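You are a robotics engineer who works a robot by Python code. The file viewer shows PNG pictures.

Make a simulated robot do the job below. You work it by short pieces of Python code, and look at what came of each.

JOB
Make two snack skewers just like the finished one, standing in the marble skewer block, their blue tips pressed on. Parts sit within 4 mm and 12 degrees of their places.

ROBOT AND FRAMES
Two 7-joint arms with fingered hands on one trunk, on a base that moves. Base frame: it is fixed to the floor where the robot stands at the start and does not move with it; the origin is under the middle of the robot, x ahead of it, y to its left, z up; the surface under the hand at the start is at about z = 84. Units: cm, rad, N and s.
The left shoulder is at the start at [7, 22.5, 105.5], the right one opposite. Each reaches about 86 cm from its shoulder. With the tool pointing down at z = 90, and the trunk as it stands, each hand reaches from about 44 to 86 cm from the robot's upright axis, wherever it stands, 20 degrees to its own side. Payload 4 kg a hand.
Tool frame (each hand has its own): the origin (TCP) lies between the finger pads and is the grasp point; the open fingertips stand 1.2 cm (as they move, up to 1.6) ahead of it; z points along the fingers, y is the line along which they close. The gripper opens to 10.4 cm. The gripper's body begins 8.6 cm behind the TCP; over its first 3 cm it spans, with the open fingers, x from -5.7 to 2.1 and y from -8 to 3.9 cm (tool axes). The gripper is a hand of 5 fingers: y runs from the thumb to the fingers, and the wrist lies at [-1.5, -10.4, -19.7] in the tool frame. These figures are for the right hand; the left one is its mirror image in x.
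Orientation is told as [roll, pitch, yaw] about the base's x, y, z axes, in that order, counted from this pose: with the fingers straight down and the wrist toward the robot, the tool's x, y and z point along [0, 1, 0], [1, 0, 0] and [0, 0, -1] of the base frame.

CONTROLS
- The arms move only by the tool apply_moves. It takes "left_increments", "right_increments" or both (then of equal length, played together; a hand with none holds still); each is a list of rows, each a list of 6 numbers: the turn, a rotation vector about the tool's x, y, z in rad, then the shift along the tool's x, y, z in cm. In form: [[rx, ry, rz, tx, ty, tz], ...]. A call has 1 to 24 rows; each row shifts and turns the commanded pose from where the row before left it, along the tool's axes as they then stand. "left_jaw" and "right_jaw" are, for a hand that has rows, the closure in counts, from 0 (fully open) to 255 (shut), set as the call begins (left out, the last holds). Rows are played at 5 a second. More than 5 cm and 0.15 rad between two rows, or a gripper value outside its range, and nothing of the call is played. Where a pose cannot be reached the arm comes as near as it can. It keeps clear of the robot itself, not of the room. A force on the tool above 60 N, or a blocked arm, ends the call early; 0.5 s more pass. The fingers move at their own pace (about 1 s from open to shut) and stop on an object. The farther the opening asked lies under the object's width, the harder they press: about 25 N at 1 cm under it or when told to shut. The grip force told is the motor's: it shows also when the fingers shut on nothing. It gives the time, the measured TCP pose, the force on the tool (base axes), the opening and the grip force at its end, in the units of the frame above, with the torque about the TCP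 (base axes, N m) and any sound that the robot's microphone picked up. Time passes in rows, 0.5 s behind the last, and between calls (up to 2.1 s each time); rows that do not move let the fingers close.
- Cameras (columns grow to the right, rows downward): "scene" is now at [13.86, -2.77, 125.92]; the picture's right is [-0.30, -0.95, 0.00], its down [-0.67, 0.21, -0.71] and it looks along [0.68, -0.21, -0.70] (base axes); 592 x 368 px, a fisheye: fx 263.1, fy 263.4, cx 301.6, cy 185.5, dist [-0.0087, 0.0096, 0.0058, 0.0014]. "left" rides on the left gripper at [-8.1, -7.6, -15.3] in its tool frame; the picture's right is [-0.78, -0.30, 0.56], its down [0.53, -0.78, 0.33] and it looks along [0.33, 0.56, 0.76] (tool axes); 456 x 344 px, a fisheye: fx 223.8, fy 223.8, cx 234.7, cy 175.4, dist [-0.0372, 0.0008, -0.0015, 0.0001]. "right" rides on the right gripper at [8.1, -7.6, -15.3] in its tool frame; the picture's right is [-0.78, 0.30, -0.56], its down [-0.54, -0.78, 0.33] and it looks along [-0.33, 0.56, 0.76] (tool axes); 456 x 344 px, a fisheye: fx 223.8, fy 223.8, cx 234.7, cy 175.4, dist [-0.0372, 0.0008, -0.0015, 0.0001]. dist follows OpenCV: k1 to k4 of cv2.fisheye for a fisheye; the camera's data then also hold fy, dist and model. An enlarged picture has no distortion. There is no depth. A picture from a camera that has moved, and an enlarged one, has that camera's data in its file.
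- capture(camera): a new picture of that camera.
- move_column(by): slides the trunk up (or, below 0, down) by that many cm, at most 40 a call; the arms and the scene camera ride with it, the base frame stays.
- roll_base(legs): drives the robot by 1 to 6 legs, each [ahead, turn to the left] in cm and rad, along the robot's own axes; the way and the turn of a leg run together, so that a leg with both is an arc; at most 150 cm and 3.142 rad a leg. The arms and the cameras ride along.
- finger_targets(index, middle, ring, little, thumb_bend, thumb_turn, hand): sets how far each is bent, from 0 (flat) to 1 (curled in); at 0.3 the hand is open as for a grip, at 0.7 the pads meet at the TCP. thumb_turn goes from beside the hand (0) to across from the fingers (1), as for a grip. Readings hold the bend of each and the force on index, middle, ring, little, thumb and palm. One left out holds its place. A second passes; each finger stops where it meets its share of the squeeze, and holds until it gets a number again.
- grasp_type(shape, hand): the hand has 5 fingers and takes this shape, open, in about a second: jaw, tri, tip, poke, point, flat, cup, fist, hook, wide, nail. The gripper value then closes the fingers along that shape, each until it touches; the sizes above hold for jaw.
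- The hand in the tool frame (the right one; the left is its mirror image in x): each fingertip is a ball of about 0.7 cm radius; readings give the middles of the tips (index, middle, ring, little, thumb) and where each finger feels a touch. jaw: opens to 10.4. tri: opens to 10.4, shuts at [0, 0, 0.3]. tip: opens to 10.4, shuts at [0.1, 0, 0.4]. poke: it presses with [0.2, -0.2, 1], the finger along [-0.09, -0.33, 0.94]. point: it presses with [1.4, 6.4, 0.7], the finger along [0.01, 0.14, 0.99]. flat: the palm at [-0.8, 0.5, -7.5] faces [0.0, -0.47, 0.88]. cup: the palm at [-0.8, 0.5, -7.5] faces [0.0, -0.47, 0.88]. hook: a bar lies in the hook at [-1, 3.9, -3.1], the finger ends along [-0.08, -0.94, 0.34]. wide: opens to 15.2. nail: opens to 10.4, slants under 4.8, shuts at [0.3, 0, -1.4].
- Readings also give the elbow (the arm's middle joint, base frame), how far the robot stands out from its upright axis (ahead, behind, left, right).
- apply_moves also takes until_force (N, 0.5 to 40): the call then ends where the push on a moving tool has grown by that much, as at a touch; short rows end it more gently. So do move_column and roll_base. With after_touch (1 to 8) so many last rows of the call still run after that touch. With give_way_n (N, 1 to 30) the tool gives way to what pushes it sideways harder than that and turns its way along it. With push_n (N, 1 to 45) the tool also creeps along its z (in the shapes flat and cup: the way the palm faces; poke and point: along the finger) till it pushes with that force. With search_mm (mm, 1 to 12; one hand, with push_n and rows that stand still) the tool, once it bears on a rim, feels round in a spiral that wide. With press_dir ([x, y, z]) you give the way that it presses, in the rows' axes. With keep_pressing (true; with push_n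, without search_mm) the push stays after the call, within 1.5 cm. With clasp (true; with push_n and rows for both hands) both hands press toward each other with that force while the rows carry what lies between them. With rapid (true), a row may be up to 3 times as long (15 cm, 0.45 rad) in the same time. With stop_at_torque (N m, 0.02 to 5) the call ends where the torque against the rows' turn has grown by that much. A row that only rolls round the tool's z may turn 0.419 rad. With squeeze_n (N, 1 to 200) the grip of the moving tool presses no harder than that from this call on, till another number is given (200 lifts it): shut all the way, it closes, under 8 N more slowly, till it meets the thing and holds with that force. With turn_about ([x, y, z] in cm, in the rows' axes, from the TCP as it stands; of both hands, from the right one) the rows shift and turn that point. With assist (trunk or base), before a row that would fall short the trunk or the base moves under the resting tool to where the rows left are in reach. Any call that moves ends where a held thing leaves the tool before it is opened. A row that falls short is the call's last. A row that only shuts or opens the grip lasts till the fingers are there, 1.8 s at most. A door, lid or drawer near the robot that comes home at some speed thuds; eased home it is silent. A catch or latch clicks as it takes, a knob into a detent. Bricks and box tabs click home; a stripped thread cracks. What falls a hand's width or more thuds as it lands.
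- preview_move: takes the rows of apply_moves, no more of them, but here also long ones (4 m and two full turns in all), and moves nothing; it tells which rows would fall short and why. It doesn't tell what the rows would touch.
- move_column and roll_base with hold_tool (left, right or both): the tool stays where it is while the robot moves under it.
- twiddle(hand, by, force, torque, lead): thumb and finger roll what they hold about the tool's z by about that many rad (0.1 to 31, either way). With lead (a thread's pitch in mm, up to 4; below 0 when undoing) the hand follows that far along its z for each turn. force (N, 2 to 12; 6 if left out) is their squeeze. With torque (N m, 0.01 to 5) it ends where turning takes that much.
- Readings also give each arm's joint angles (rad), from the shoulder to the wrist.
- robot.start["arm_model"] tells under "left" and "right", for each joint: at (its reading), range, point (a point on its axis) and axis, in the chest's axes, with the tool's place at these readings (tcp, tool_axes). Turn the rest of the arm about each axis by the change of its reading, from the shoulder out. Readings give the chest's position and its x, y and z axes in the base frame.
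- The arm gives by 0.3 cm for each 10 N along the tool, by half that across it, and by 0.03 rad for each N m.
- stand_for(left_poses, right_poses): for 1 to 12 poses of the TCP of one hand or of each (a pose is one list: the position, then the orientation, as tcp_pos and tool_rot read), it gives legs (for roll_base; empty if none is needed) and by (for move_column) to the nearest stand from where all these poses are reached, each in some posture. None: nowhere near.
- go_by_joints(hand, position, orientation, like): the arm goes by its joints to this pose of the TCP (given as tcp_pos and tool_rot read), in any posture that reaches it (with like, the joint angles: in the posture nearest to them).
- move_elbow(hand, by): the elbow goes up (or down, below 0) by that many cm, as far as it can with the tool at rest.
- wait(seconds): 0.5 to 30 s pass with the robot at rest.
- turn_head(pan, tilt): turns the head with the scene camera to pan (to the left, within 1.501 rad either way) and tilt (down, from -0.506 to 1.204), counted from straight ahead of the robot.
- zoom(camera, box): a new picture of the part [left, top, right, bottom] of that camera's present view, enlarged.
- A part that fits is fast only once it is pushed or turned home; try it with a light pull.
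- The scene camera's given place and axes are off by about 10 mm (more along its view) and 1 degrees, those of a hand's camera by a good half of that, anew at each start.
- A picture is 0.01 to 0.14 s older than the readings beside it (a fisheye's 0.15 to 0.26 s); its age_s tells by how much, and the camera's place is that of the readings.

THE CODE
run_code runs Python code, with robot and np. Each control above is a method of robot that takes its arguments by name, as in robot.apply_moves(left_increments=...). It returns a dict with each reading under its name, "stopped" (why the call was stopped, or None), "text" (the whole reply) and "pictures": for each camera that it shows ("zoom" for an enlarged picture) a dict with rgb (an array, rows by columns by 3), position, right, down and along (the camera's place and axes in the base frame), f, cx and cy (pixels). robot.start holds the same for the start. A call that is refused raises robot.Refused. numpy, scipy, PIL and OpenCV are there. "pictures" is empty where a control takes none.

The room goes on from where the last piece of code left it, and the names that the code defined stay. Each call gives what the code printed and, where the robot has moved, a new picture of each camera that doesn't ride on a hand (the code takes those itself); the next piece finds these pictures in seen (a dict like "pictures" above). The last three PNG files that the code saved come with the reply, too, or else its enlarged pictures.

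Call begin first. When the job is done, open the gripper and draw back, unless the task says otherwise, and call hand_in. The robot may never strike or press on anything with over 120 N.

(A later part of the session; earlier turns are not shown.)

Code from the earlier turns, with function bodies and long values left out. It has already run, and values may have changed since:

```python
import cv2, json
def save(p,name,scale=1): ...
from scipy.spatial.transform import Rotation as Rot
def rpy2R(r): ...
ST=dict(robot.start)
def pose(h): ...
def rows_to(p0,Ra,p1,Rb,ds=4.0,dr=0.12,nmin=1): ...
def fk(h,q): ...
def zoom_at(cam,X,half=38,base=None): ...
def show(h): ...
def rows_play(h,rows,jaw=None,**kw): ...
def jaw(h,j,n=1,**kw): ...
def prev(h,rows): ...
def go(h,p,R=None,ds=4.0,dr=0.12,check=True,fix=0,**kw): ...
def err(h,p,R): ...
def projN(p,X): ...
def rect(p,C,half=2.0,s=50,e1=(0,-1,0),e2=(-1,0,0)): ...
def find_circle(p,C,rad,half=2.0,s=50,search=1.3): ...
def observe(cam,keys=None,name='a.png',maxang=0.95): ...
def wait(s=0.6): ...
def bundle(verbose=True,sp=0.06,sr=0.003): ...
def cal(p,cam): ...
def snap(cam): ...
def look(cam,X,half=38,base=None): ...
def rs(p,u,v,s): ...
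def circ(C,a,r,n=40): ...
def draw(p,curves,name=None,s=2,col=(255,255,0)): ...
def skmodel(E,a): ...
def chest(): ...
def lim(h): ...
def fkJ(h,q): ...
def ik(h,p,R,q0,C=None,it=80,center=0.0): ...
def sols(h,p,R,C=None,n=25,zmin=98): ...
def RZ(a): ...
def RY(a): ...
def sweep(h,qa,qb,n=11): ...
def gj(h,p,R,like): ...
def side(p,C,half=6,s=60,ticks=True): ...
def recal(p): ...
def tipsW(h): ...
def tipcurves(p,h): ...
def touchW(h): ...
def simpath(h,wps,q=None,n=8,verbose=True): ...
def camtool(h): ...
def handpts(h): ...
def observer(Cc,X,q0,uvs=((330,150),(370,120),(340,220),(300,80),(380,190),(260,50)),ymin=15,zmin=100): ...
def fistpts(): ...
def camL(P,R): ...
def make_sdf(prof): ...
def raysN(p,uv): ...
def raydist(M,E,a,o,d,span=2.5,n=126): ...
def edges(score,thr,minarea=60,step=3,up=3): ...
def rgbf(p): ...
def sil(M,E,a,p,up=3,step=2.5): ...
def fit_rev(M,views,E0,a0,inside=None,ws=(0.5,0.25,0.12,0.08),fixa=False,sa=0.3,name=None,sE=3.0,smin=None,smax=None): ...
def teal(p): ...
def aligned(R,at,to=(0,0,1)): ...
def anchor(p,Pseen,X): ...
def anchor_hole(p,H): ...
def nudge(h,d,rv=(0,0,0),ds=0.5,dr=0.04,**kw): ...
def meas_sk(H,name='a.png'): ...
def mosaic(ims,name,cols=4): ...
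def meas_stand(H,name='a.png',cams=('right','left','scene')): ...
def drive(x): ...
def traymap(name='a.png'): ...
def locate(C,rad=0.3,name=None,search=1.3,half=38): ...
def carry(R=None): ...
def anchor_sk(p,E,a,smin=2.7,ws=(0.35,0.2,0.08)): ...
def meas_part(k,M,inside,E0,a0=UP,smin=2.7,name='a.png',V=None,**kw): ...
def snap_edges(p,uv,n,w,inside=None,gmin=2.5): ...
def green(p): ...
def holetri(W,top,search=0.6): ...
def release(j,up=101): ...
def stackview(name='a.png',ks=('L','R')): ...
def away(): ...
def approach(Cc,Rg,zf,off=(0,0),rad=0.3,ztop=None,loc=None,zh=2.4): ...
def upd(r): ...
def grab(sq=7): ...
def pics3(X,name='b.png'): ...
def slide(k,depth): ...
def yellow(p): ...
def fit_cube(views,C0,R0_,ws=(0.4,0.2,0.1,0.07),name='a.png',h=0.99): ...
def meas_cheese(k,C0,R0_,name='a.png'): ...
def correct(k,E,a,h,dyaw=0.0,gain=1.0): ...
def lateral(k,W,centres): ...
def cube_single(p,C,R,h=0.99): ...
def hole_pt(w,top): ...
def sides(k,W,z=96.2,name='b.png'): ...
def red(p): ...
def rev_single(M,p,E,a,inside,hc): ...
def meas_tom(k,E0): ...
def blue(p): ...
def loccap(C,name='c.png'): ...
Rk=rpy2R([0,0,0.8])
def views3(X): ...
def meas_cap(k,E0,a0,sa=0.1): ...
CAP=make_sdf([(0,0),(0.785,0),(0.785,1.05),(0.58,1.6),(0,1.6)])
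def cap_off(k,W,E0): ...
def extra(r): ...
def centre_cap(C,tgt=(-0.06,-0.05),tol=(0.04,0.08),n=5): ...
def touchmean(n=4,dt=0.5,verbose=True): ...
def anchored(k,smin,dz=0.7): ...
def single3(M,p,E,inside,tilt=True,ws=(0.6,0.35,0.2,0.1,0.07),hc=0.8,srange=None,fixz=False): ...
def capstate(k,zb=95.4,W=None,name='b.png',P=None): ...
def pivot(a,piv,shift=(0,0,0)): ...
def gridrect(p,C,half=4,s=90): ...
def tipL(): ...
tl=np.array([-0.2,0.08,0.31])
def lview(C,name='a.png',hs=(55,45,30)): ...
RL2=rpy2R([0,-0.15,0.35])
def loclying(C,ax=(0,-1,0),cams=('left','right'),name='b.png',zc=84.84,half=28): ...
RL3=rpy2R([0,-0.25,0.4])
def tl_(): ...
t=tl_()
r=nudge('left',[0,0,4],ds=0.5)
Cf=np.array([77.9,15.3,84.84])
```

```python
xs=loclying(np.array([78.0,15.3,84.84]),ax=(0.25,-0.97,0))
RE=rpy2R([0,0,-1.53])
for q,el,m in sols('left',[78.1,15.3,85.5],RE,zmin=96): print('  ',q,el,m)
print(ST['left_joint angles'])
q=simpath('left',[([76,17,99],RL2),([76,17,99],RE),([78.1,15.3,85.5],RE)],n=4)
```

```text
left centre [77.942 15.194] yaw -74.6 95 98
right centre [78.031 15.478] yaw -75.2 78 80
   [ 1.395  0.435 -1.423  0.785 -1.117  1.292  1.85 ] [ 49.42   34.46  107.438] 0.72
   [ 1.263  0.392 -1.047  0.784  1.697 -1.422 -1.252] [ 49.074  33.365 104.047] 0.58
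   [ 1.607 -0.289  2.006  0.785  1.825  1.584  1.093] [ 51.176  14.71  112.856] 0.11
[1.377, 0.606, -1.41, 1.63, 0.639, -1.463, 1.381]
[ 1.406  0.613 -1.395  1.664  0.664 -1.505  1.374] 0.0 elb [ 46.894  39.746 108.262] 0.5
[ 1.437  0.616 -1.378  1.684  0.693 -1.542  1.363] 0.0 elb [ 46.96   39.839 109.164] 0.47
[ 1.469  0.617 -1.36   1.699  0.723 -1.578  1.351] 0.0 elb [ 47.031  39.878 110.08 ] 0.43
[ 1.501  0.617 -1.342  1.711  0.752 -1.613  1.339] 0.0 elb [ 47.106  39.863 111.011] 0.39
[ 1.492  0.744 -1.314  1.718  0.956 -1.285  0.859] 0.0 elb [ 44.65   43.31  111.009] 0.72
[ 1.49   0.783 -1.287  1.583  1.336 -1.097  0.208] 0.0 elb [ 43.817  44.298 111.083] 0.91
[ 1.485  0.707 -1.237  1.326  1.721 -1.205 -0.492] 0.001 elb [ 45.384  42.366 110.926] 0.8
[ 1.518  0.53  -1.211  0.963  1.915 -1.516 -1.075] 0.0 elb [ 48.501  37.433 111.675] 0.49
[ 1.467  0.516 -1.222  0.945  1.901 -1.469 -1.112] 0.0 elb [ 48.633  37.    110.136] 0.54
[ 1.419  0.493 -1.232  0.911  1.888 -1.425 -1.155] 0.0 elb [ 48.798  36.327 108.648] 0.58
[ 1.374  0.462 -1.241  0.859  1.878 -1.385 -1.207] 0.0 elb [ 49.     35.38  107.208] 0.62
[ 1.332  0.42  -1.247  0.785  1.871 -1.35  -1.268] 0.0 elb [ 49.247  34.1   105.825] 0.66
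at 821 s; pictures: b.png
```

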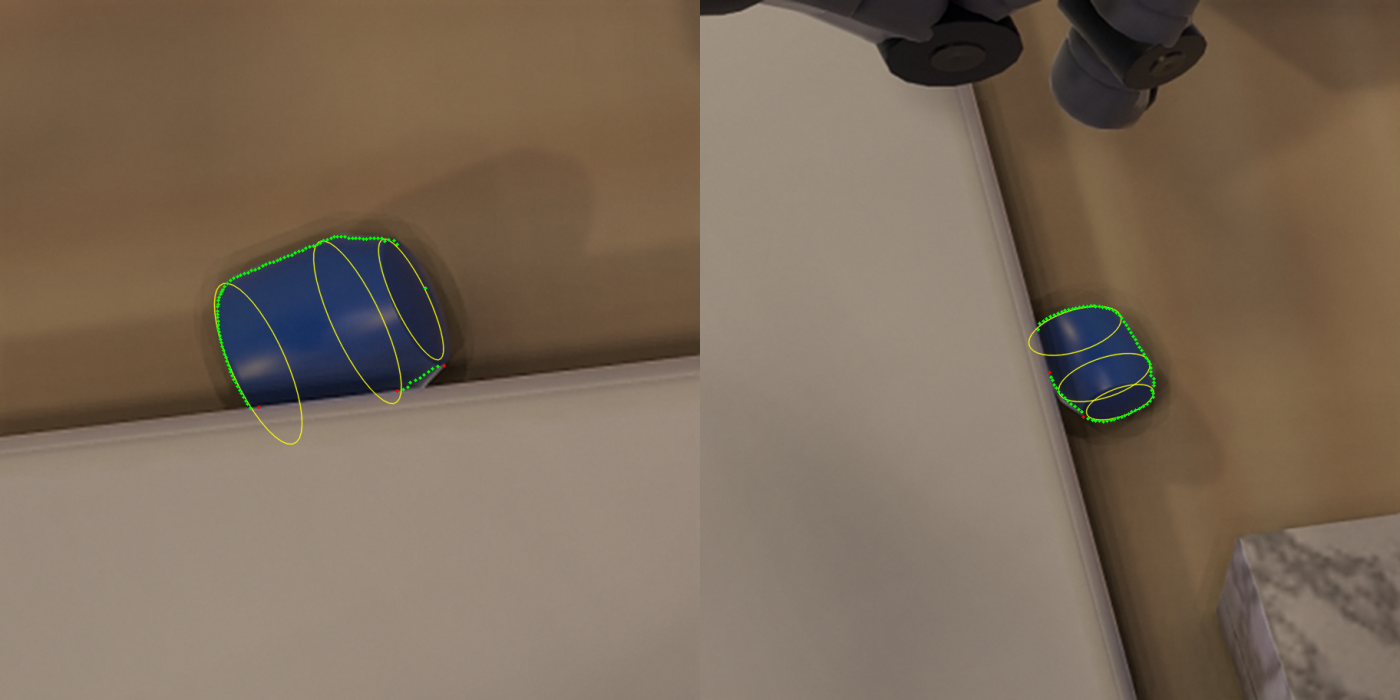

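```python
go('left',[76,17,99.5],RL2,ds=2)
RE=rpy2R([0,0,-1.48])
r=go('left',[76,17,99.5],RE,dr=0.1); print(extra(r))
r=upd(robot.grasp_type(shape='tip',hand='left')); r=jaw('left',185,n=4); show('left'); print(ST['left_fingertips'])
Cf=np.array([78.0,15.3,84.84])
r=go('left',[78.2,15.3,88.3],RE,ds=0.6,until_force=3); wait(1.0); show('left'); print(extra(r),tipsW('left'))
def lview2(C,ax,name='a.png',hs=(55,45),h='left',cams=('left','right')):
    ax=np.array(ax,float)
    V=[look(c,C,half=hh) for c,hh in zip(cams,hs)]
    ims=[cv2.resize(draw(v,tipcurves(v,h)+[circ(C+ax*(s-0.8),ax,r) for r,s in CAP['prof'] if r>0.05]),(700,700),interpolation=cv2.INTER_AREA) for v in V]
    mosaic(ims,name,len(ims)); return V
axf=np.array([np.cos(np.radians(-75)),np.sin(np.radians(-75)),0])
V=lview2(Cf,axf,hs=(65,50))
```

```text
["left joints allow a turn about the tool's z of: [0.524, -3.491]"]
left t 829.5 pos [76.09, 17.08, 99.35] rot [0.003, -0.003, -1.476] F [-0.3, 0.0, -0.4] open 2.84 grip 0.0 ff [0.0, 0.0, 0.0, 0.1, 0.1, 0.0] stop None
[[0.03, 2.09, 0.37], [0.85, -0.38, -4.74], [2.47, -0.73, -5.47], [3.69, -0.84, -6.19], [-0.08, -2.21, 0.31]]
left t 835.5 pos [78.35, 15.43, 88.36] rot [0.003, -0.001, -1.48] F [0.3, -0.6, 0.2] open 2.84 grip 0.0 ff [0.0, 0.0, 0.0, 0.1, 0.0, 0.0] stop None
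["left joints allow a turn about the tool's z of: [0.349, -3.316]"] [[78.571 13.351 87.992]
 [79.147 15.889 93.102]
 [80.727 16.385 93.837]
 [81.93  16.606 94.56 ]
 [78.071 17.623 88.048]]
at 835 s; pictures: scene, a.png
```

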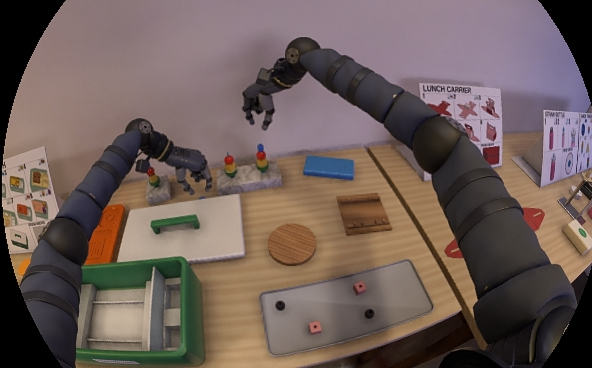

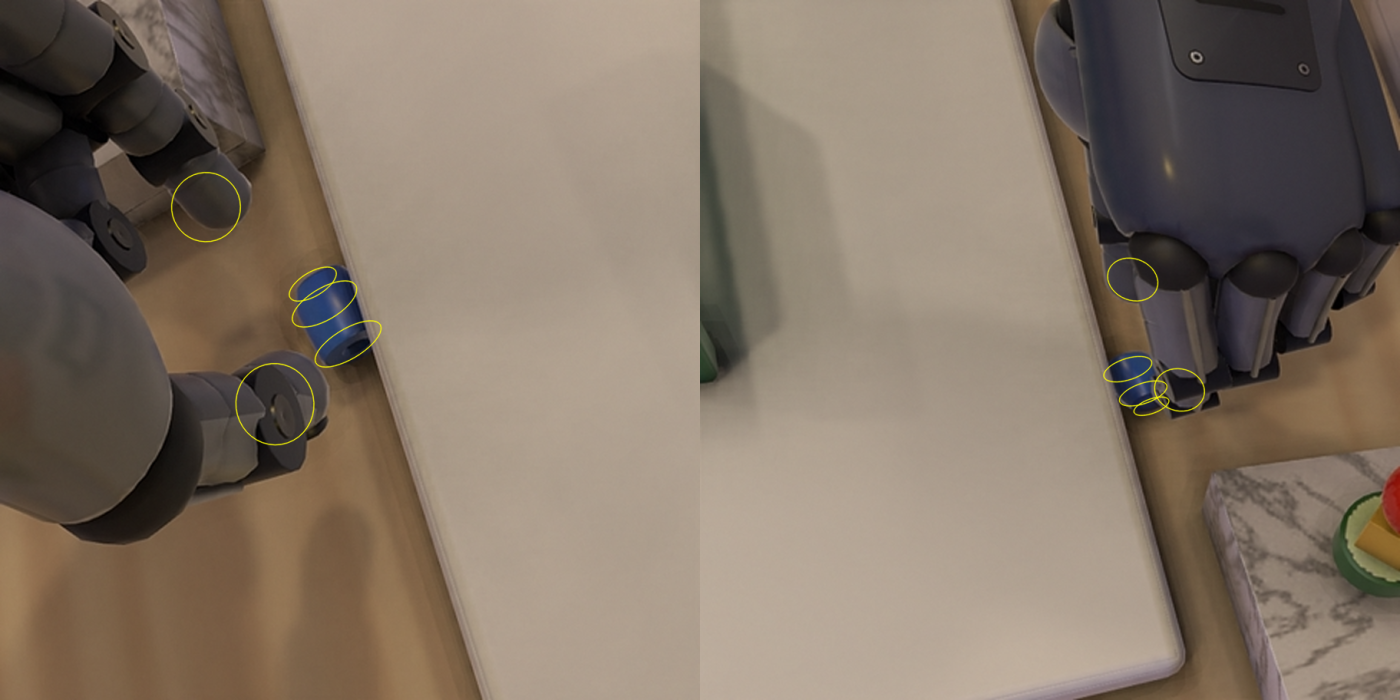

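```python
RE=rpy2R([0,0,-1.53])
r=go('left',[78.1,15.25,87.2],RE,ds=0.3,until_force=2); wait(0.8); show('left')
p,R=pose('left'); r=nudge('left',[0,0,85.45-p[2]],ds=0.12,until_force=1.5); wait(1.0); show('left'); print(tipsW('left')[[0,4]],ST['left_mean force'],ST['left_touch'])
V=lview2(Cf,axf,hs=(45,35))
```

```text
left t 837.7 pos [77.95, 15.18, 87.11] rot [-0.003, 0.0, -1.53] F [0.4, -0.6, -0.9] open 2.84 grip 0.0 ff [0.1, 0.1, 0.0, 0.0, 0.1, 0.0] stop None
left t 841.8 pos [77.92, 15.24, 85.57] rot [-0.005, 0.0, -1.53] F [-0.3, -0.2, -0.6] open 2.84 grip 0.1 ff [0.0, 0.0, 0.0, 0.0, 0.0, 0.0] stop None
[[78.033 13.153 85.2  ]
 [77.748 17.445 85.26 ]] [-0.04, -0.09, -0.35] None
at 842 s; pictures: scene, a.png
```

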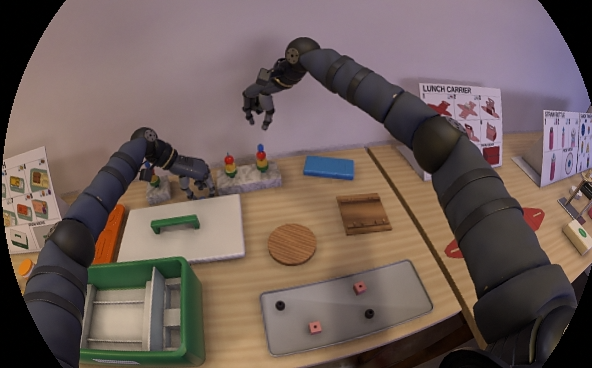

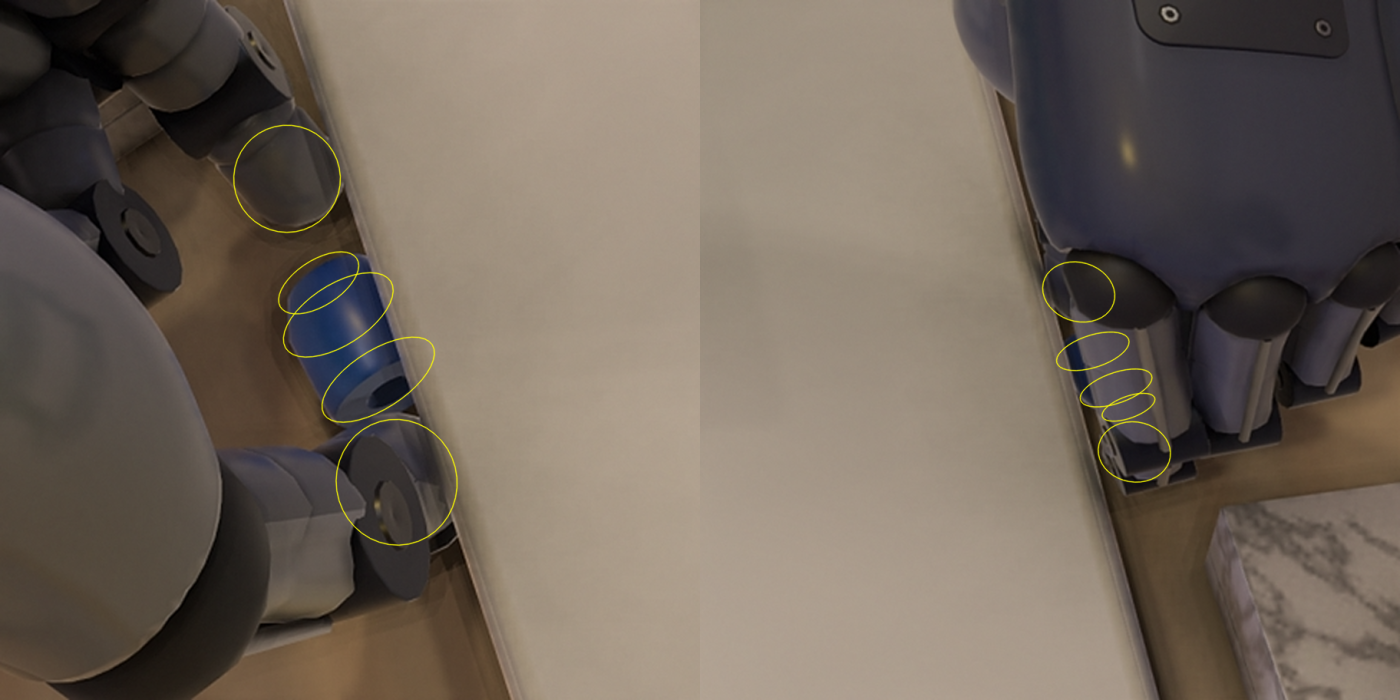

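```python
r=nudge('left',[0,0,-0.22],ds=0.06,until_force=1.5); wait(0.6); show('left')
r=jaw('left',255,n=6,squeeze_n=5); wait(0.8); show('left'); print(ST['left_touch'],ST['left_fingertips'][0],ST['left_fingertips'][4],extra(r))
V=lview2(Cf,axf,hs=(45,35),name='b.png')
if ST['left_opening']>1.0 and min(ST['left_finger forces'][0],ST['left_finger forces'][4])>1.5:
    r=nudge('left',[0.15,0,0.6],ds=0.15); r=nudge('left',[0.2,0,2.6],ds=0.5); wait(1.0); show('left'); print(ST['left_touch'],extra(r))
    p,R=pose('left'); V=lview2(p+[0,0,-0.5],axf,hs=(45,35))
```

```text
left t 843.7 pos [77.88, 15.24, 85.14] rot [-0.005, 0.0, -1.53] F [0.1, -0.6, 0.3] open 2.84 grip 0.1 ff [0.0, 0.0, 0.0, 0.0, 0.3, 0.0] stop None
left t 846.2 pos [77.9, 15.22, 85.15] rot [-0.005, 0.0, -1.53] F [0.1, -0.2, 0.1] open 1.48 grip 5.3 ff [4.7, 0.0, 0.0, 0.1, 4.8, 0.0] stop None
[[-0.15, 0.88, 0.34], None, None, None, [0.04, -0.91, 0.21]] [0.0, 1.37, 0.37] [0.01, -1.36, 0.3] ["left joints allow a turn about the tool's z of: [0.175, -3.316]"]
left t 849.9 pos [78.26, 15.22, 88.44] rot [-0.005, 0.0, -1.53] F [-0.6, -0.1, 0.2] open 1.48 grip 5.0 ff [4.7, 0.1, 0.1, 0.0, 4.9, 0.0] stop None
[[-0.15, 0.93, 0.39], None, None, None, [0.17, -0.84, 0.25]] ["left joints allow a turn about the tool's z of: [0.175, -3.316]"]
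at 850 s; pictures: scene, b.png, a.png
```

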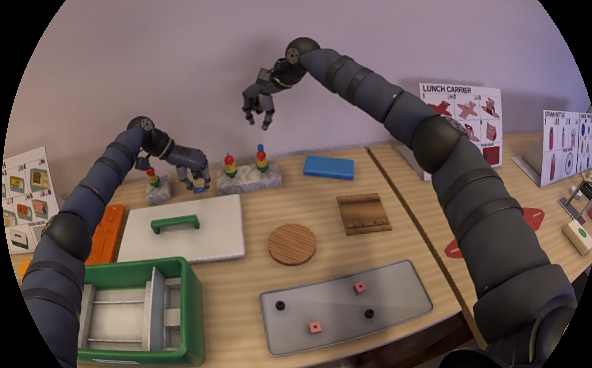

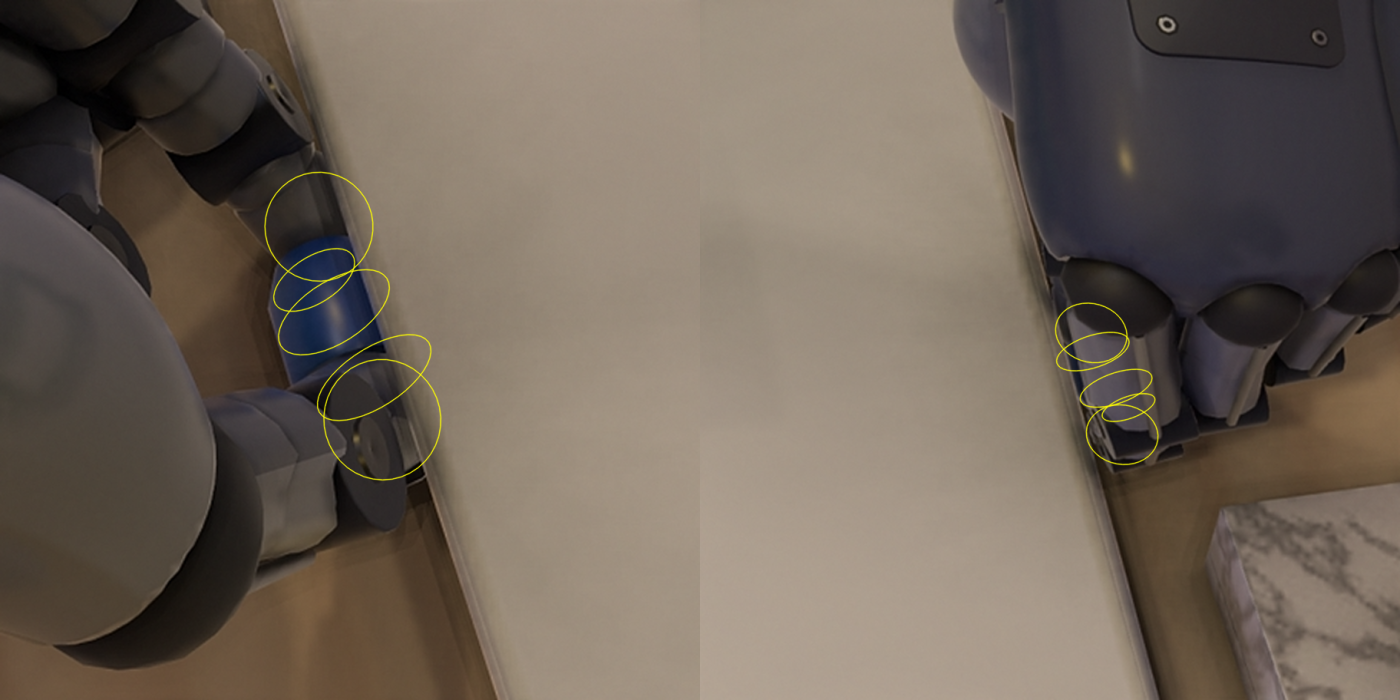

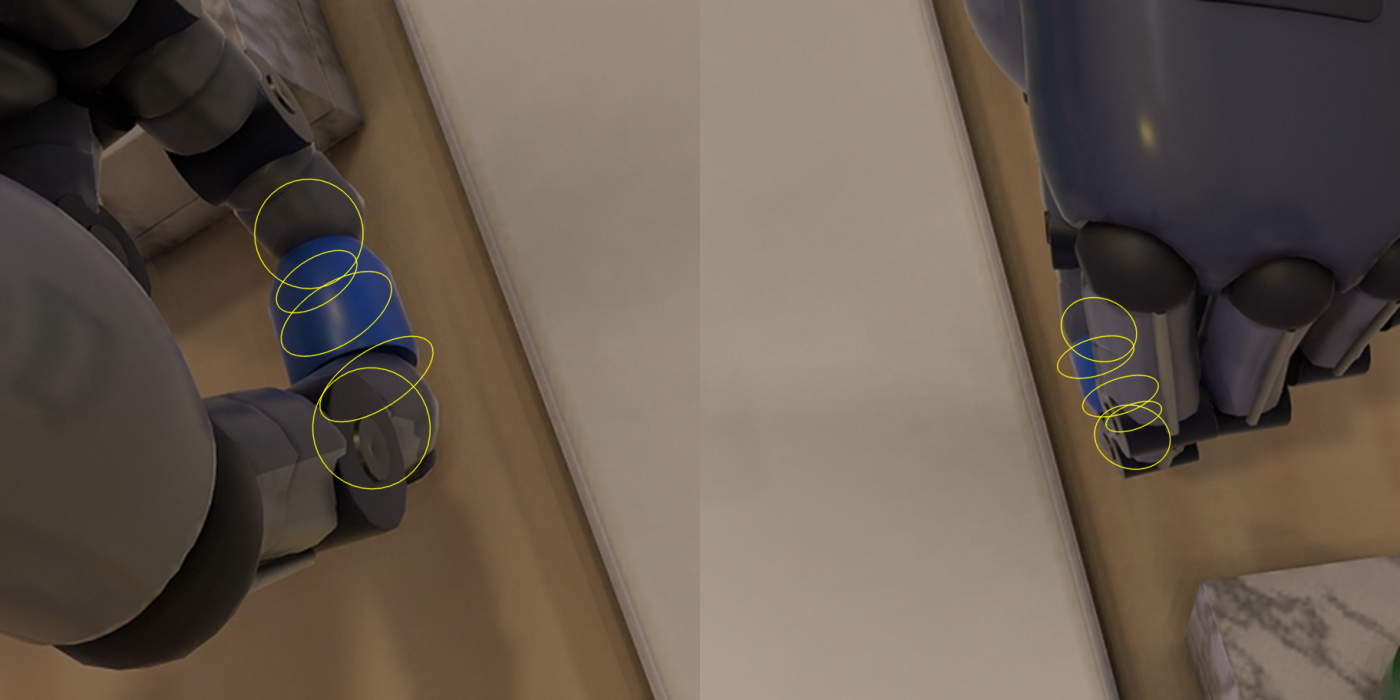

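```python
r=nudge('left',[0,0,4],ds=0.8); print(ST['left_touch'])
qn=np.array([1.45,0.3,-1.2,1.3,1.2,-1.2,0.15])
def chain(h,q,wps,n=8):
    (p0,Ra)=wps[0]; q,e,pts,m=ik(h,p0,Ra,q); mm=m; ee=e; zz=pts[3][2]; qs=[q]
    for p1,Rb in wps[1:]:
        rv=Rot.from_matrix(Ra.T@Rb).as_rotvec()
        for s in np.linspace(0,1,n+1)[1:]:
            q,e,pts,m=ik(h,np.array(p0)+(np.array(p1)-np.array(p0))*s,Ra@Rot.from_rotvec(rv*s).as_matrix(),q); mm=min(mm,m); ee=max(ee,e); zz=min(zz,pts[3][2])
        p0,Ra=np.array(p1,float),Rb; qs.append(q)
    return round(mm,2),round(ee,3),round(zz,1),qs
def Rtilt(yaw,th): return rpy2R([0,0,yaw])@Rot.from_rotvec([0,th,0]).as_matrix()
print(Rtilt(np.pi/2,np.radians(33)),Rtilt(np.pi/2,np.radians(-33)))
```

```text
[[-0.17, 0.86, 0.36], None, None, None, [0.1, -0.81, 0.26]]
[[-0.839  0.    -0.545]
 [ 0.     1.     0.   ]
 [ 0.545  0.    -0.839]] [[-0.839  0.     0.545]
 [ 0.     1.    -0.   ]
 [-0.545  0.    -0.839]]
at 851 s; pictures: scene
```

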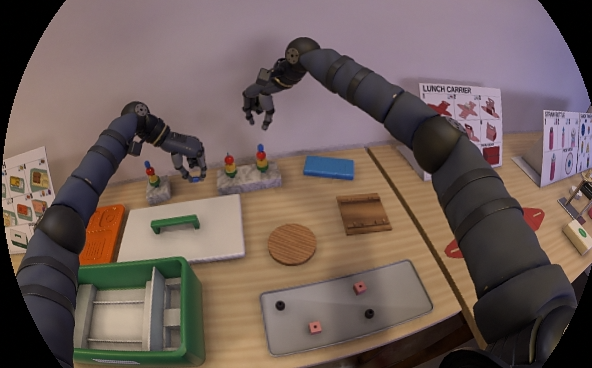

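```python
d2r=np.radians
q0=np.array(ST['right_joint angles'])
for Ppick in ([58,-6,86.5],[67,-9,85.3]):
  for yaw in (0,0.4,0.8,1.2,1.57):
    for yaw2 in (0.8,1.2,1.57):
        Pp=np.array(Ppick); Pq=np.array([70,-9,85.5])
        wps=[(np.array([70,-10,102.]),rpy2R([0,0,0.8])),(Pp+[0,0,6],Rtilt(yaw,d2r(38))),(Pp,Rtilt(yaw,d2r(38))),(Pp+[0,0,6],Rtilt(yaw,d2r(38))),(Pq+[0,0,6],Rtilt(yaw2,d2r(-48))),(Pq,Rtilt(yaw2,d2r(-48))),(Pq+[0,0,6],Rtilt(yaw2,d2r(-48))),(Pq+[0,0,6],rpy2R([0,0,0.8]))]
        m,e,z,qs=chain('right',q0,wps,n=6); print(Ppick,yaw,yaw2,m,e,z,'pick',qs[2].round(1),'place',qs[5].round(1))
```

```text
[58, -6, 86.5] 0 0.8 0.21 0.001 102.1 pick [ 0.9  0.9 -1.3  2.2  0.5 -0.9  1.7] place [ 1.4  0.5 -1.9  1.9  0.3 -1.3  0.7]
[58, -6, 86.5] 0 1.2 0.21 0.001 102.1 pick [ 0.9  0.9 -1.3  2.2  0.5 -0.9  1.7] place [ 1.4  0.7 -1.8  2.   0.2 -0.9  0.4]
[58, -6, 86.5] 0 1.57 0.21 0.001 102.1 pick [ 0.9  0.9 -1.3  2.2  0.5 -0.9  1.7] place [ 1.4  0.8 -1.8  1.9  0.5 -0.4 -0.1]
[58, -6, 86.5] 0.4 0.8 0.41 0.001 103.8 pick [ 1.   1.  -1.4  2.   1.2 -0.6  0.9] place [ 1.4  0.5 -1.8  1.9  0.3 -1.3  0.6]
[58, -6, 86.5] 0.4 1.2 0.41 0.001 103.8 pick [ 1.   1.  -1.4  2.   1.2 -0.6  0.9] place [ 1.2  0.7 -1.6  2.   0.2 -0.9  0.2]
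[58, -6, 86.5] 0.4 1.57 0.41 0.001 103.8 pick [ 1.   1.  -1.4  2.   1.2 -0.6  0.9] place [ 1.2  0.8 -1.6  1.9  0.7 -0.5 -0.4]
[58, -6, 86.5] 0.8 0.8 0.5 0.001 102.6 pick [ 1.   0.8 -1.3  1.8  1.8 -0.8  0.1] place [ 1.4  0.5 -1.8  1.9  0.2 -1.3  0.6]
[58, -6, 86.5] 0.8 1.2 0.46 0.001 102.6 pick [ 1.   0.8 -1.3  1.8  1.8 -0.8  0.1] place [ 1.2  0.7 -1.6  2.   0.3 -0.9  0.2]
[58, -6, 86.5] 0.8 1.57 0.53 0.001 102.6 pick [ 1.   0.8 -1.3  1.8  1.8 -0.8  0.1] place [ 1.1  0.8 -1.4  1.9  0.7 -0.5 -0.5]
[58, -6, 86.5] 1.2 0.8 0.52 0.001 102.1 pick [ 1.1  0.7 -1.3  1.5  2.  -1.2 -0.4] place [ 1.4  0.5 -1.8  1.9  0.2 -1.4  0.6]
[58, -6, 86.5] 1.2 1.2 0.46 0.001 102.1 pick [ 1.1  0.7 -1.3  1.5  2.  -1.2 -0.4] place [ 1.2  0.7 -1.5  2.   0.3 -0.9  0.2]
[58, -6, 86.5] 1.2 1.57 0.53 0.001 102.1 pick [ 1.1  0.7 -1.3  1.5  2.  -1.2 -0.4] place [ 1.   0.8 -1.4  1.9  0.7 -0.6 -0.6]
[58, -6, 86.5] 1.57 0.8 0.45 0.001 102.8 pick [ 1.2  0.5 -1.3  1.2  2.1 -1.5 -0.6] place [ 1.4  0.5 -1.8  1.9  0.2 -1.4  0.6]
[58, -6, 86.5] 1.57 1.2 0.45 0.001 102.8 pick [ 1.2  0.5 -1.3  1.2  2.1 -1.5 -0.6] place [ 1.1  0.7 -1.5  2.   0.3 -0.9  0.1]
[58, -6, 86.5] 1.57 1.57 0.45 0.001 101.9 pick [ 1.2  0.5 -1.3  1.2  2.1 -1.5 -0.6] place [ 1.   0.8 -1.3  1.9  0.8 -0.6 -0.6]
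[67, -9, 85.3] 0 0.8 0.53 0.001 102.5 pick [ 1.   0.9 -1.3  1.9  0.8 -0.7  1.4] place [ 1.4  0.5 -1.8  1.9  0.3 -1.3  0.7]
[67, -9, 85.3] 0 1.2 0.46 0.001 102.5 pick [ 1.   0.9 -1.3  1.9  0.8 -0.7  1.4] place [ 1.3  0.7 -1.7  2.   0.2 -0.9  0.3]
[67, -9, 85.3] 0 1.57 0.53 0.001 102.5 pick [ 1.   0.9 -1.3  1.9  0.8 -0.7  1.4] place [ 1.3  0.8 -1.7  1.9  0.6 -0.4 -0.2]
[67, -9, 85.3] 0.4 0.8 0.53 0.001 102.8 pick [ 1.1  0.8 -1.3  1.7  1.6 -0.7  0.4] place [ 1.4  0.5 -1.8  1.9  0.3 -1.3  0.6]
[67, -9, 85.3] 0.4 1.2 0.46 0.001 102.8 pick [ 1.1  0.8 -1.3  1.7  1.6 -0.7  0.4] place [ 1.2  0.7 -1.6  2.   0.3 -0.9  0.2]
[67, -9, 85.3] 0.4 1.57 0.53 0.001 102.8 pick [ 1.1  0.8 -1.3  1.7  1.6 -0.7  0.4] place [ 1.1  0.8 -1.5  1.9  0.7 -0.5 -0.5]
[67, -9, 85.3] 0.8 0.8 0.53 0.001 101.9 pick [ 1.1  0.7 -1.2  1.4  2.  -1.  -0.2] place [ 1.4  0.5 -1.8  1.9  0.3 -1.3  0.6]
[67, -9, 85.3] 0.8 1.2 0.46 0.001 101.9 pick [ 1.1  0.7 -1.2  1.4  2.  -1.  -0.2] place [ 1.2  0.7 -1.6  2.   0.3 -0.9  0.2]
[67, -9, 85.3] 0.8 1.57 0.53 0.001 101.9 pick [ 1.1  0.7 -1.2  1.4  2.  -1.  -0.2] place [ 1.1  0.8 -1.4  1.9  0.7 -0.6 -0.5]
[67, -9, 85.3] 1.2 0.8 0.53 0.001 102.9 pick [ 1.2  0.5 -1.2  1.   2.1 -1.4 -0.6] place [ 1.4  0.5 -1.8  1.9  0.3 -1.3  0.6]
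[67, -9, 85.3] 1.2 1.2 0.46 0.001 102.9 pick [ 1.2  0.5 -1.2  1.   2.1 -1.4 -0.6] place [ 1.2  0.7 -1.6  2.   0.3 -0.9  0.2]
[67, -9, 85.3] 1.2 1.57 0.53 0.001 102.3 pick [ 1.2  0.5 -1.2  1.   2.1 -1.4 -0.6] place [ 1.   0.8 -1.4  1.9  0.7 -0.6 -0.6]
[67, -9, 85.3] 1.57 0.8 0.21 0.001 105.2 pick [ 1.3  0.2 -1.3  0.5  2.1 -1.8 -1. ] place [ 1.4  0.5 -1.8  1.9  0.3 -1.3  0.6]
[67, -9, 85.3] 1.57 1.2 0.21 0.001 103.8 pick [ 1.3  0.2 -1.3  0.5  2.1 -1.8 -1. ] place [ 1.2  0.7 -1.6  2.   0.3 -0.9  0.2]
[67, -9, 85.3] 1.57 1.57 0.21 0.001 102.4 pick [ 1.3  0.2 -1.3  0.5  2.1 -1.8 -1. ] place [ 1.   0.8 -1.4  1.9  0.7 -0.6 -0.5]
at 851 s; pictures: none, as the robot has not moved
```

```python
r=go('right',[76,-18,104],Rk,ds=3); r=go('right',[72,-28,102],Rk,ds=3); print(extra(r))
RE2=rpy2R([0,0,-0.97])
r=go('left',[74,14,93],RE,ds=1.5); r=go('left',[72.5,0,92],RE2,ds=2,dr=0.08); r=go('left',[70,-8,87.3],RE2,ds=1.2); wait(1.0); show('left'); print(extra(r),ST['left_touch'],ST['left_elbow'])
axf=RE2[:,1]; p,R=pose('left'); V=lview2(p+[0,0,-0.4],axf,hs=(45,35))
```

```text
[]
left t 861.1 pos [70.03, -8.26, 87.31] rot [-0.002, 0.001, -0.967] F [-0.6, -0.1, 0.6] open 1.51 grip 4.8 ff [4.3, 0.0, 0.0, 0.0, 4.6, 0.0] stop None
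["left joints allow a turn about the tool's z of: [1.222, -2.094]"] [[-0.1, 0.88, 0.28], None, None, None, [-0.01, -0.96, 0.21]] [49.98, 28.16, 104.42]
at 861 s; pictures: scene, a.png
```

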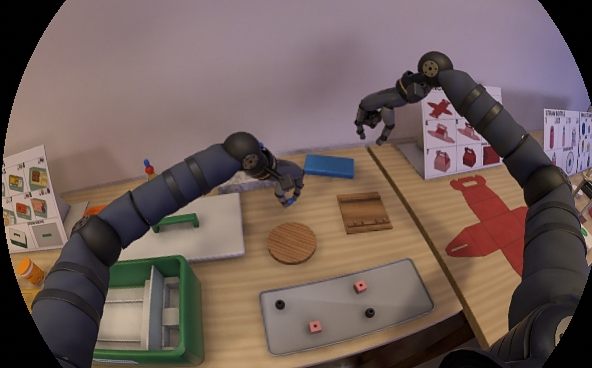

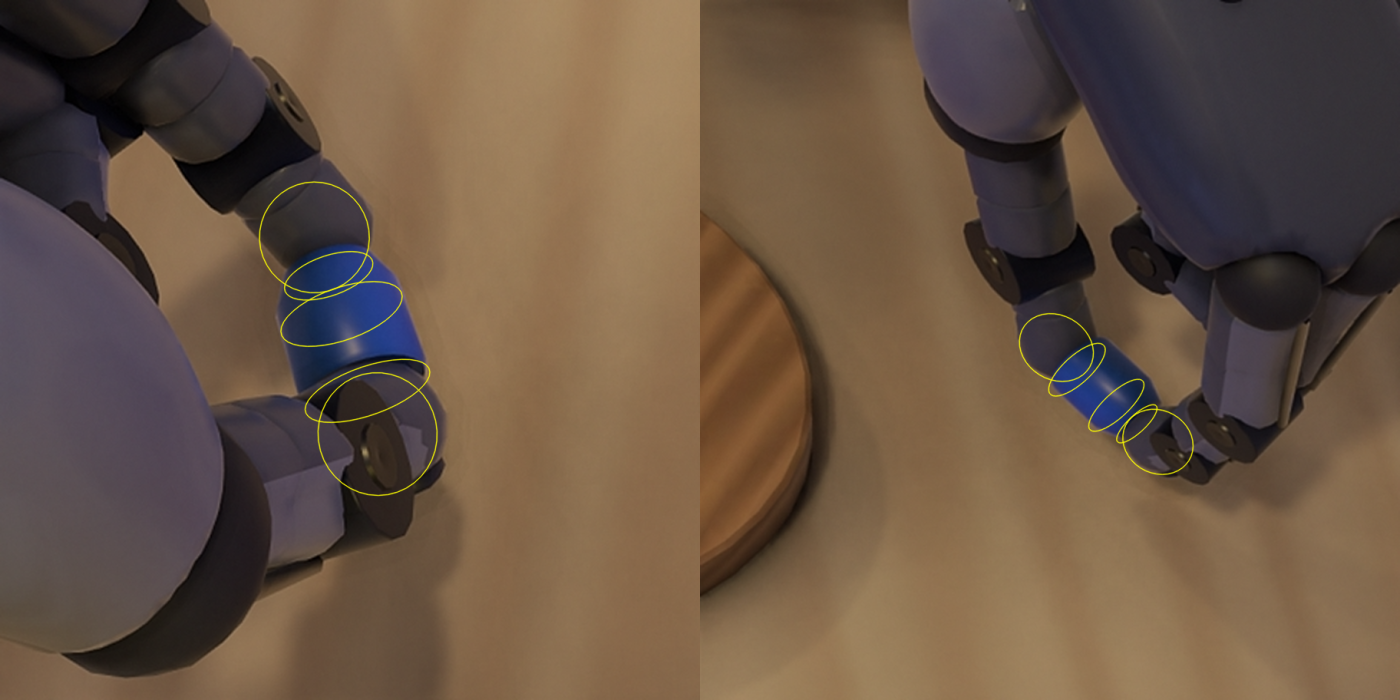

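```python
r=nudge('left',[0,0,-1.6],ds=0.25,until_force=1.5); wait(0.5)
r=nudge('left',[0,0,-0.9],ds=0.06,until_force=1.2); wait(0.8); show('left'); print(ST['left_mean force'],ST['left_touch'])
r=jaw('left',195,n=4); wait(1.5); show('left')
p,R=pose('left'); Cf=np.array([p[0],p[1],84.84]); V=lview2(Cf,axf,hs=(45,35))
```

```text
STOPPED stopped in row 9 (left hand): the force on the tool changed by as much as was asked; the commanded pose now lies on the row's line, as far along as the tool got
left t 866.6 pos [69.96, -8.06, 85.17] rot [-0.002, 0.0, -0.967] F [0.2, 0.2, 0.4] open 1.42 grip 5.1 ff [4.6, 0.0, 0.0, 0.0, 4.3, 0.1] stop None
[0.11, -0.36, 0.6] [[-0.1, 0.97, 0.55], None, None, None, [0.0, -0.85, 0.29]]
left t 869.8 pos [69.99, -8.05, 85.18] rot [-0.002, 0.001, -0.967] F [-0.3, 0.2, -0.1] open 2.4 grip 0.0 ff [0.5, 0.1, 0.1, 0.0, 0.1, 0.1] stop None
at 870 s; pictures: scene, a.png
```

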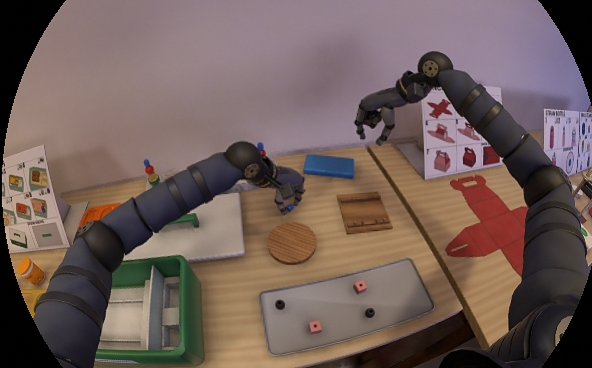

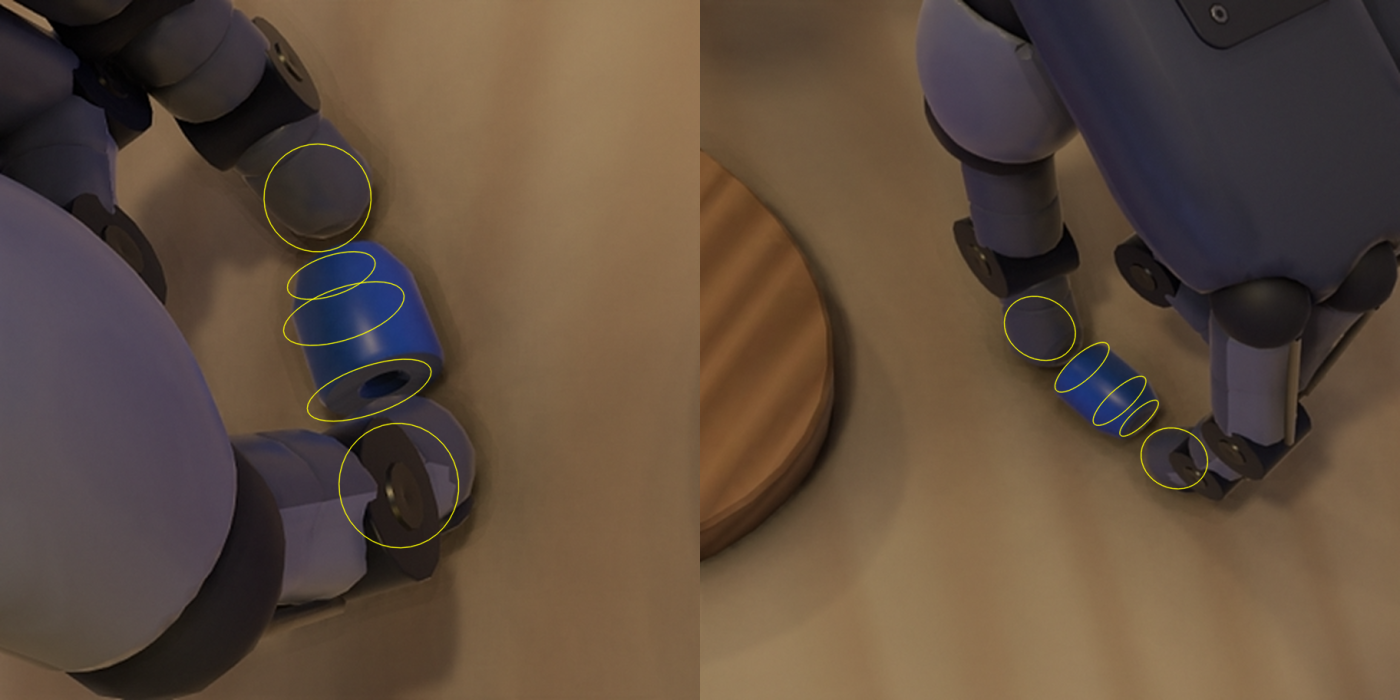

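```python
r=nudge('left',[0,0,2.5],ds=0.4); r=nudge('left',[0,0,7],ds=1.5); wait(1.0)
xs=loclying(Cf,ax=axf,cams=('left','right'),name='b.png')
r=go('left',[72,10,103],RE2,ds=3); r=upd(robot.grasp_type(shape='fist',hand='left'))
r=go('left',[77,24,106],rpy2R([0,-0.9,-1.0]),ds=2.5,dr=0.1); print(extra(r)); wait(1.0); show('left'); print(ST['left_joint angles'],ST['left_elbow'])
xs2=loclying(np.r_[xs[1][:2],84.84],ax=axf,cams=('left','right','scene'),name='a.png')
```

```text
left centre [69.762 -8.267] yaw -54.5 115 123
right centre [69.957 -8.083] yaw -54.2 72 77
STOPPED stopped in row 9 (left hand): the arm was blocked (forearm on something outside); the commanded pose is now the measured one
["left joints allow a turn about the tool's z of: [2.094, -0.524]", 'the left forearm leant on something, up to 52 N', 'hardest press of base, trunk or arm so far: 47 N', 'stops so far: 1', 'stopped in row 9 (left hand): the arm was blocked (forearm on something outside); the commanded pose is now the measured one']
left t 881.0 pos [76.9, 23.78, 106.41] rot [0.017, -0.87, -0.999] F [0.6, -0.5, -0.3] open 9.61 grip 0.1 ff [0.0, 0.0, 0.1, 0.0, 0.1, 0.0] stop None
[0.878, 0.871, -0.503, 1.403, 2.194, -0.885, -1.038] [37.36, 46.98, 100.89]
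left centre [69.747 -8.228] yaw -54.4 57 64
right centre [69.785 -8.254] yaw -54.5 69 71
scene centre [69.893 -8.206] yaw -53.4 75 75
at 881 s; hardest press of base, trunk or arm so far: 47 N; pictures: scene, b.png, a.png
```

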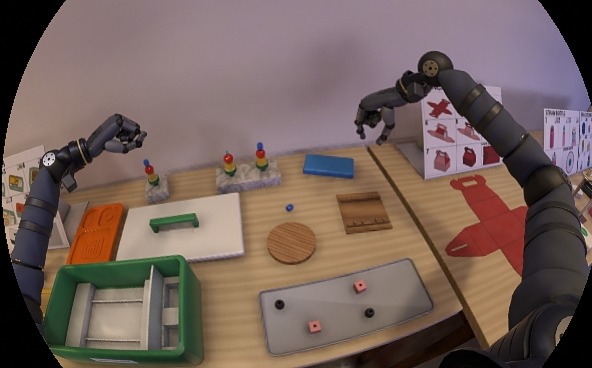

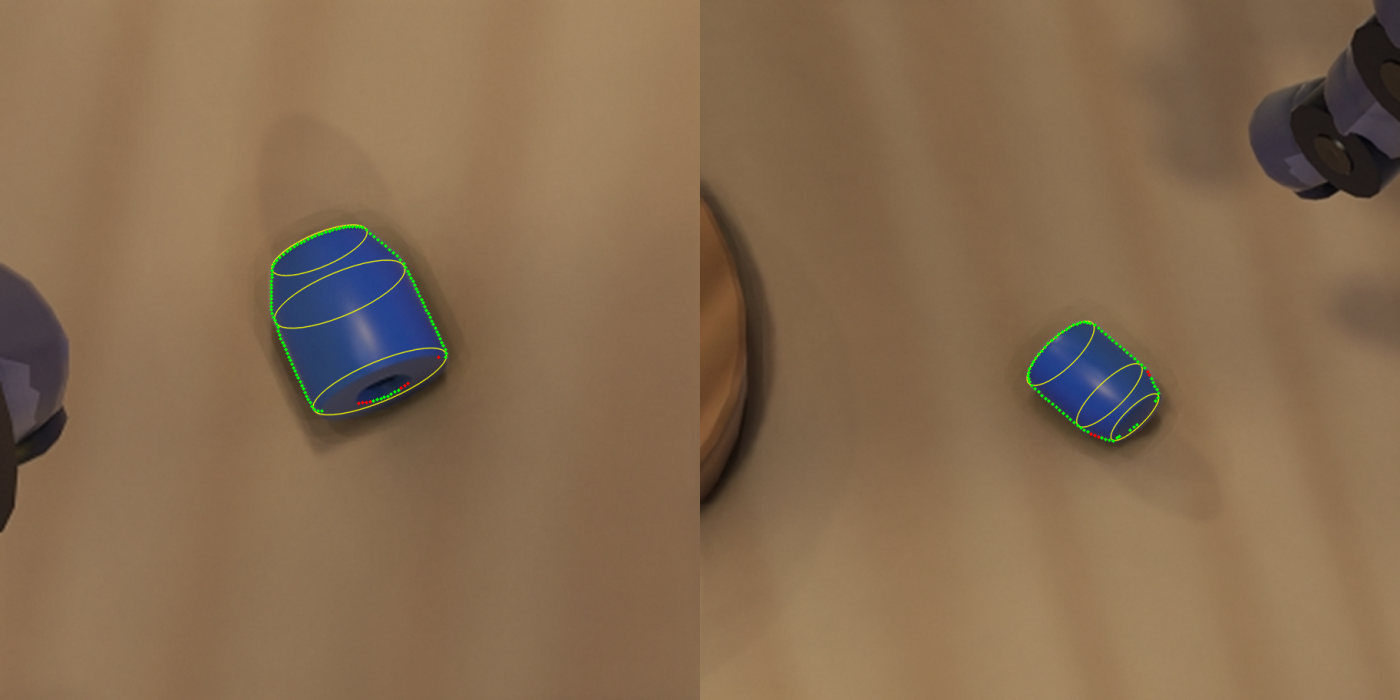

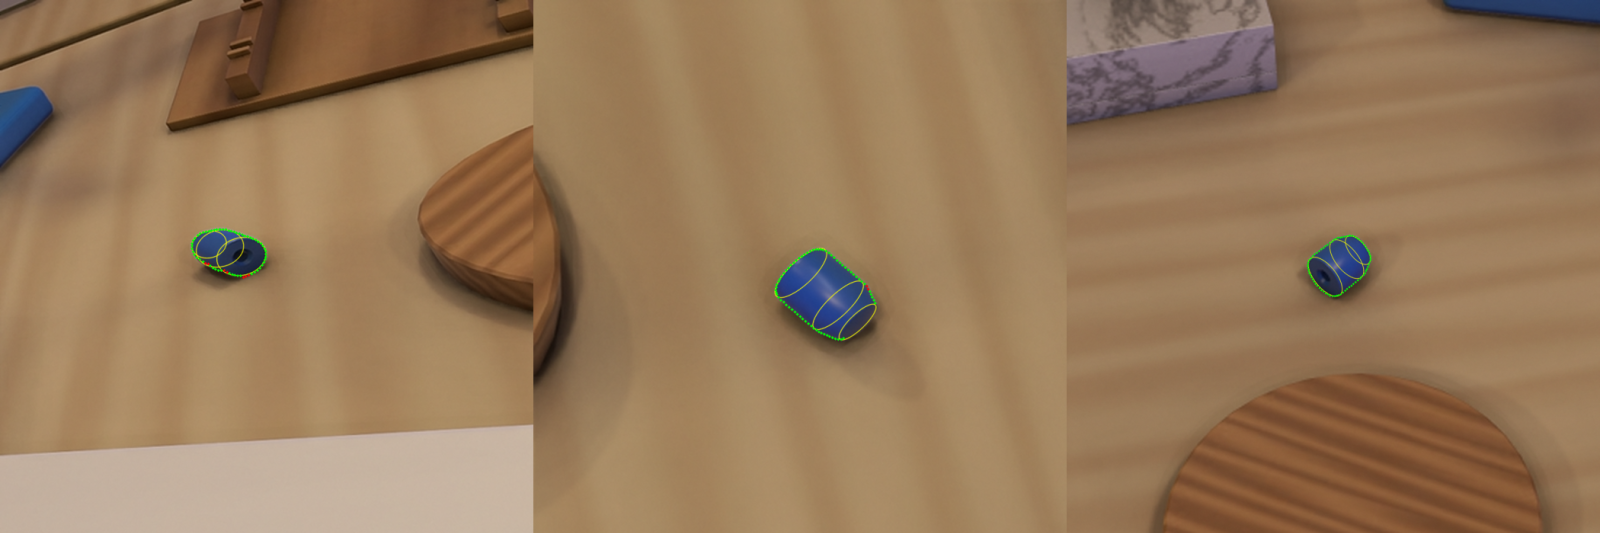

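```python
r=upd(robot.move_elbow(hand='left',by=8)); print(extra(r),ST['left_elbow'],ST['left_joint angles']); show('left')
r=upd(robot.turn_head(pan=0.7,tilt=0.75)); wait(1.0); print(extra(ST))
b=snap('scene'); save(b,'a.png',2.5)
s0=robot.start['pictures']['scene']; save(s0,'b.png',2.5)
```

```text
['the left forearm leant on something, up to 8 N', 'hardest press of base, trunk or arm so far: 47 N', 'stops so far: 1'] [36.27, 50.38, 108.77] [1.23, 1.059, -1.154, 1.401, 2.766, -0.7, -1.375]
left t 882.6 pos [76.9, 23.99, 106.37] rot [0.011, -0.868, -0.999] F [0.7, 0.1, -0.3] open 9.61 grip 0.1 ff [0.0, 0.0, 0.0, 0.0, 0.0, 0.1] stop None
['hardest press of base, trunk or arm so far: 47 N', 'stops so far: 1']
at 885 s; hardest press of base, trunk or arm so far: 47 N; pictures: scene, a.png, b.png
```

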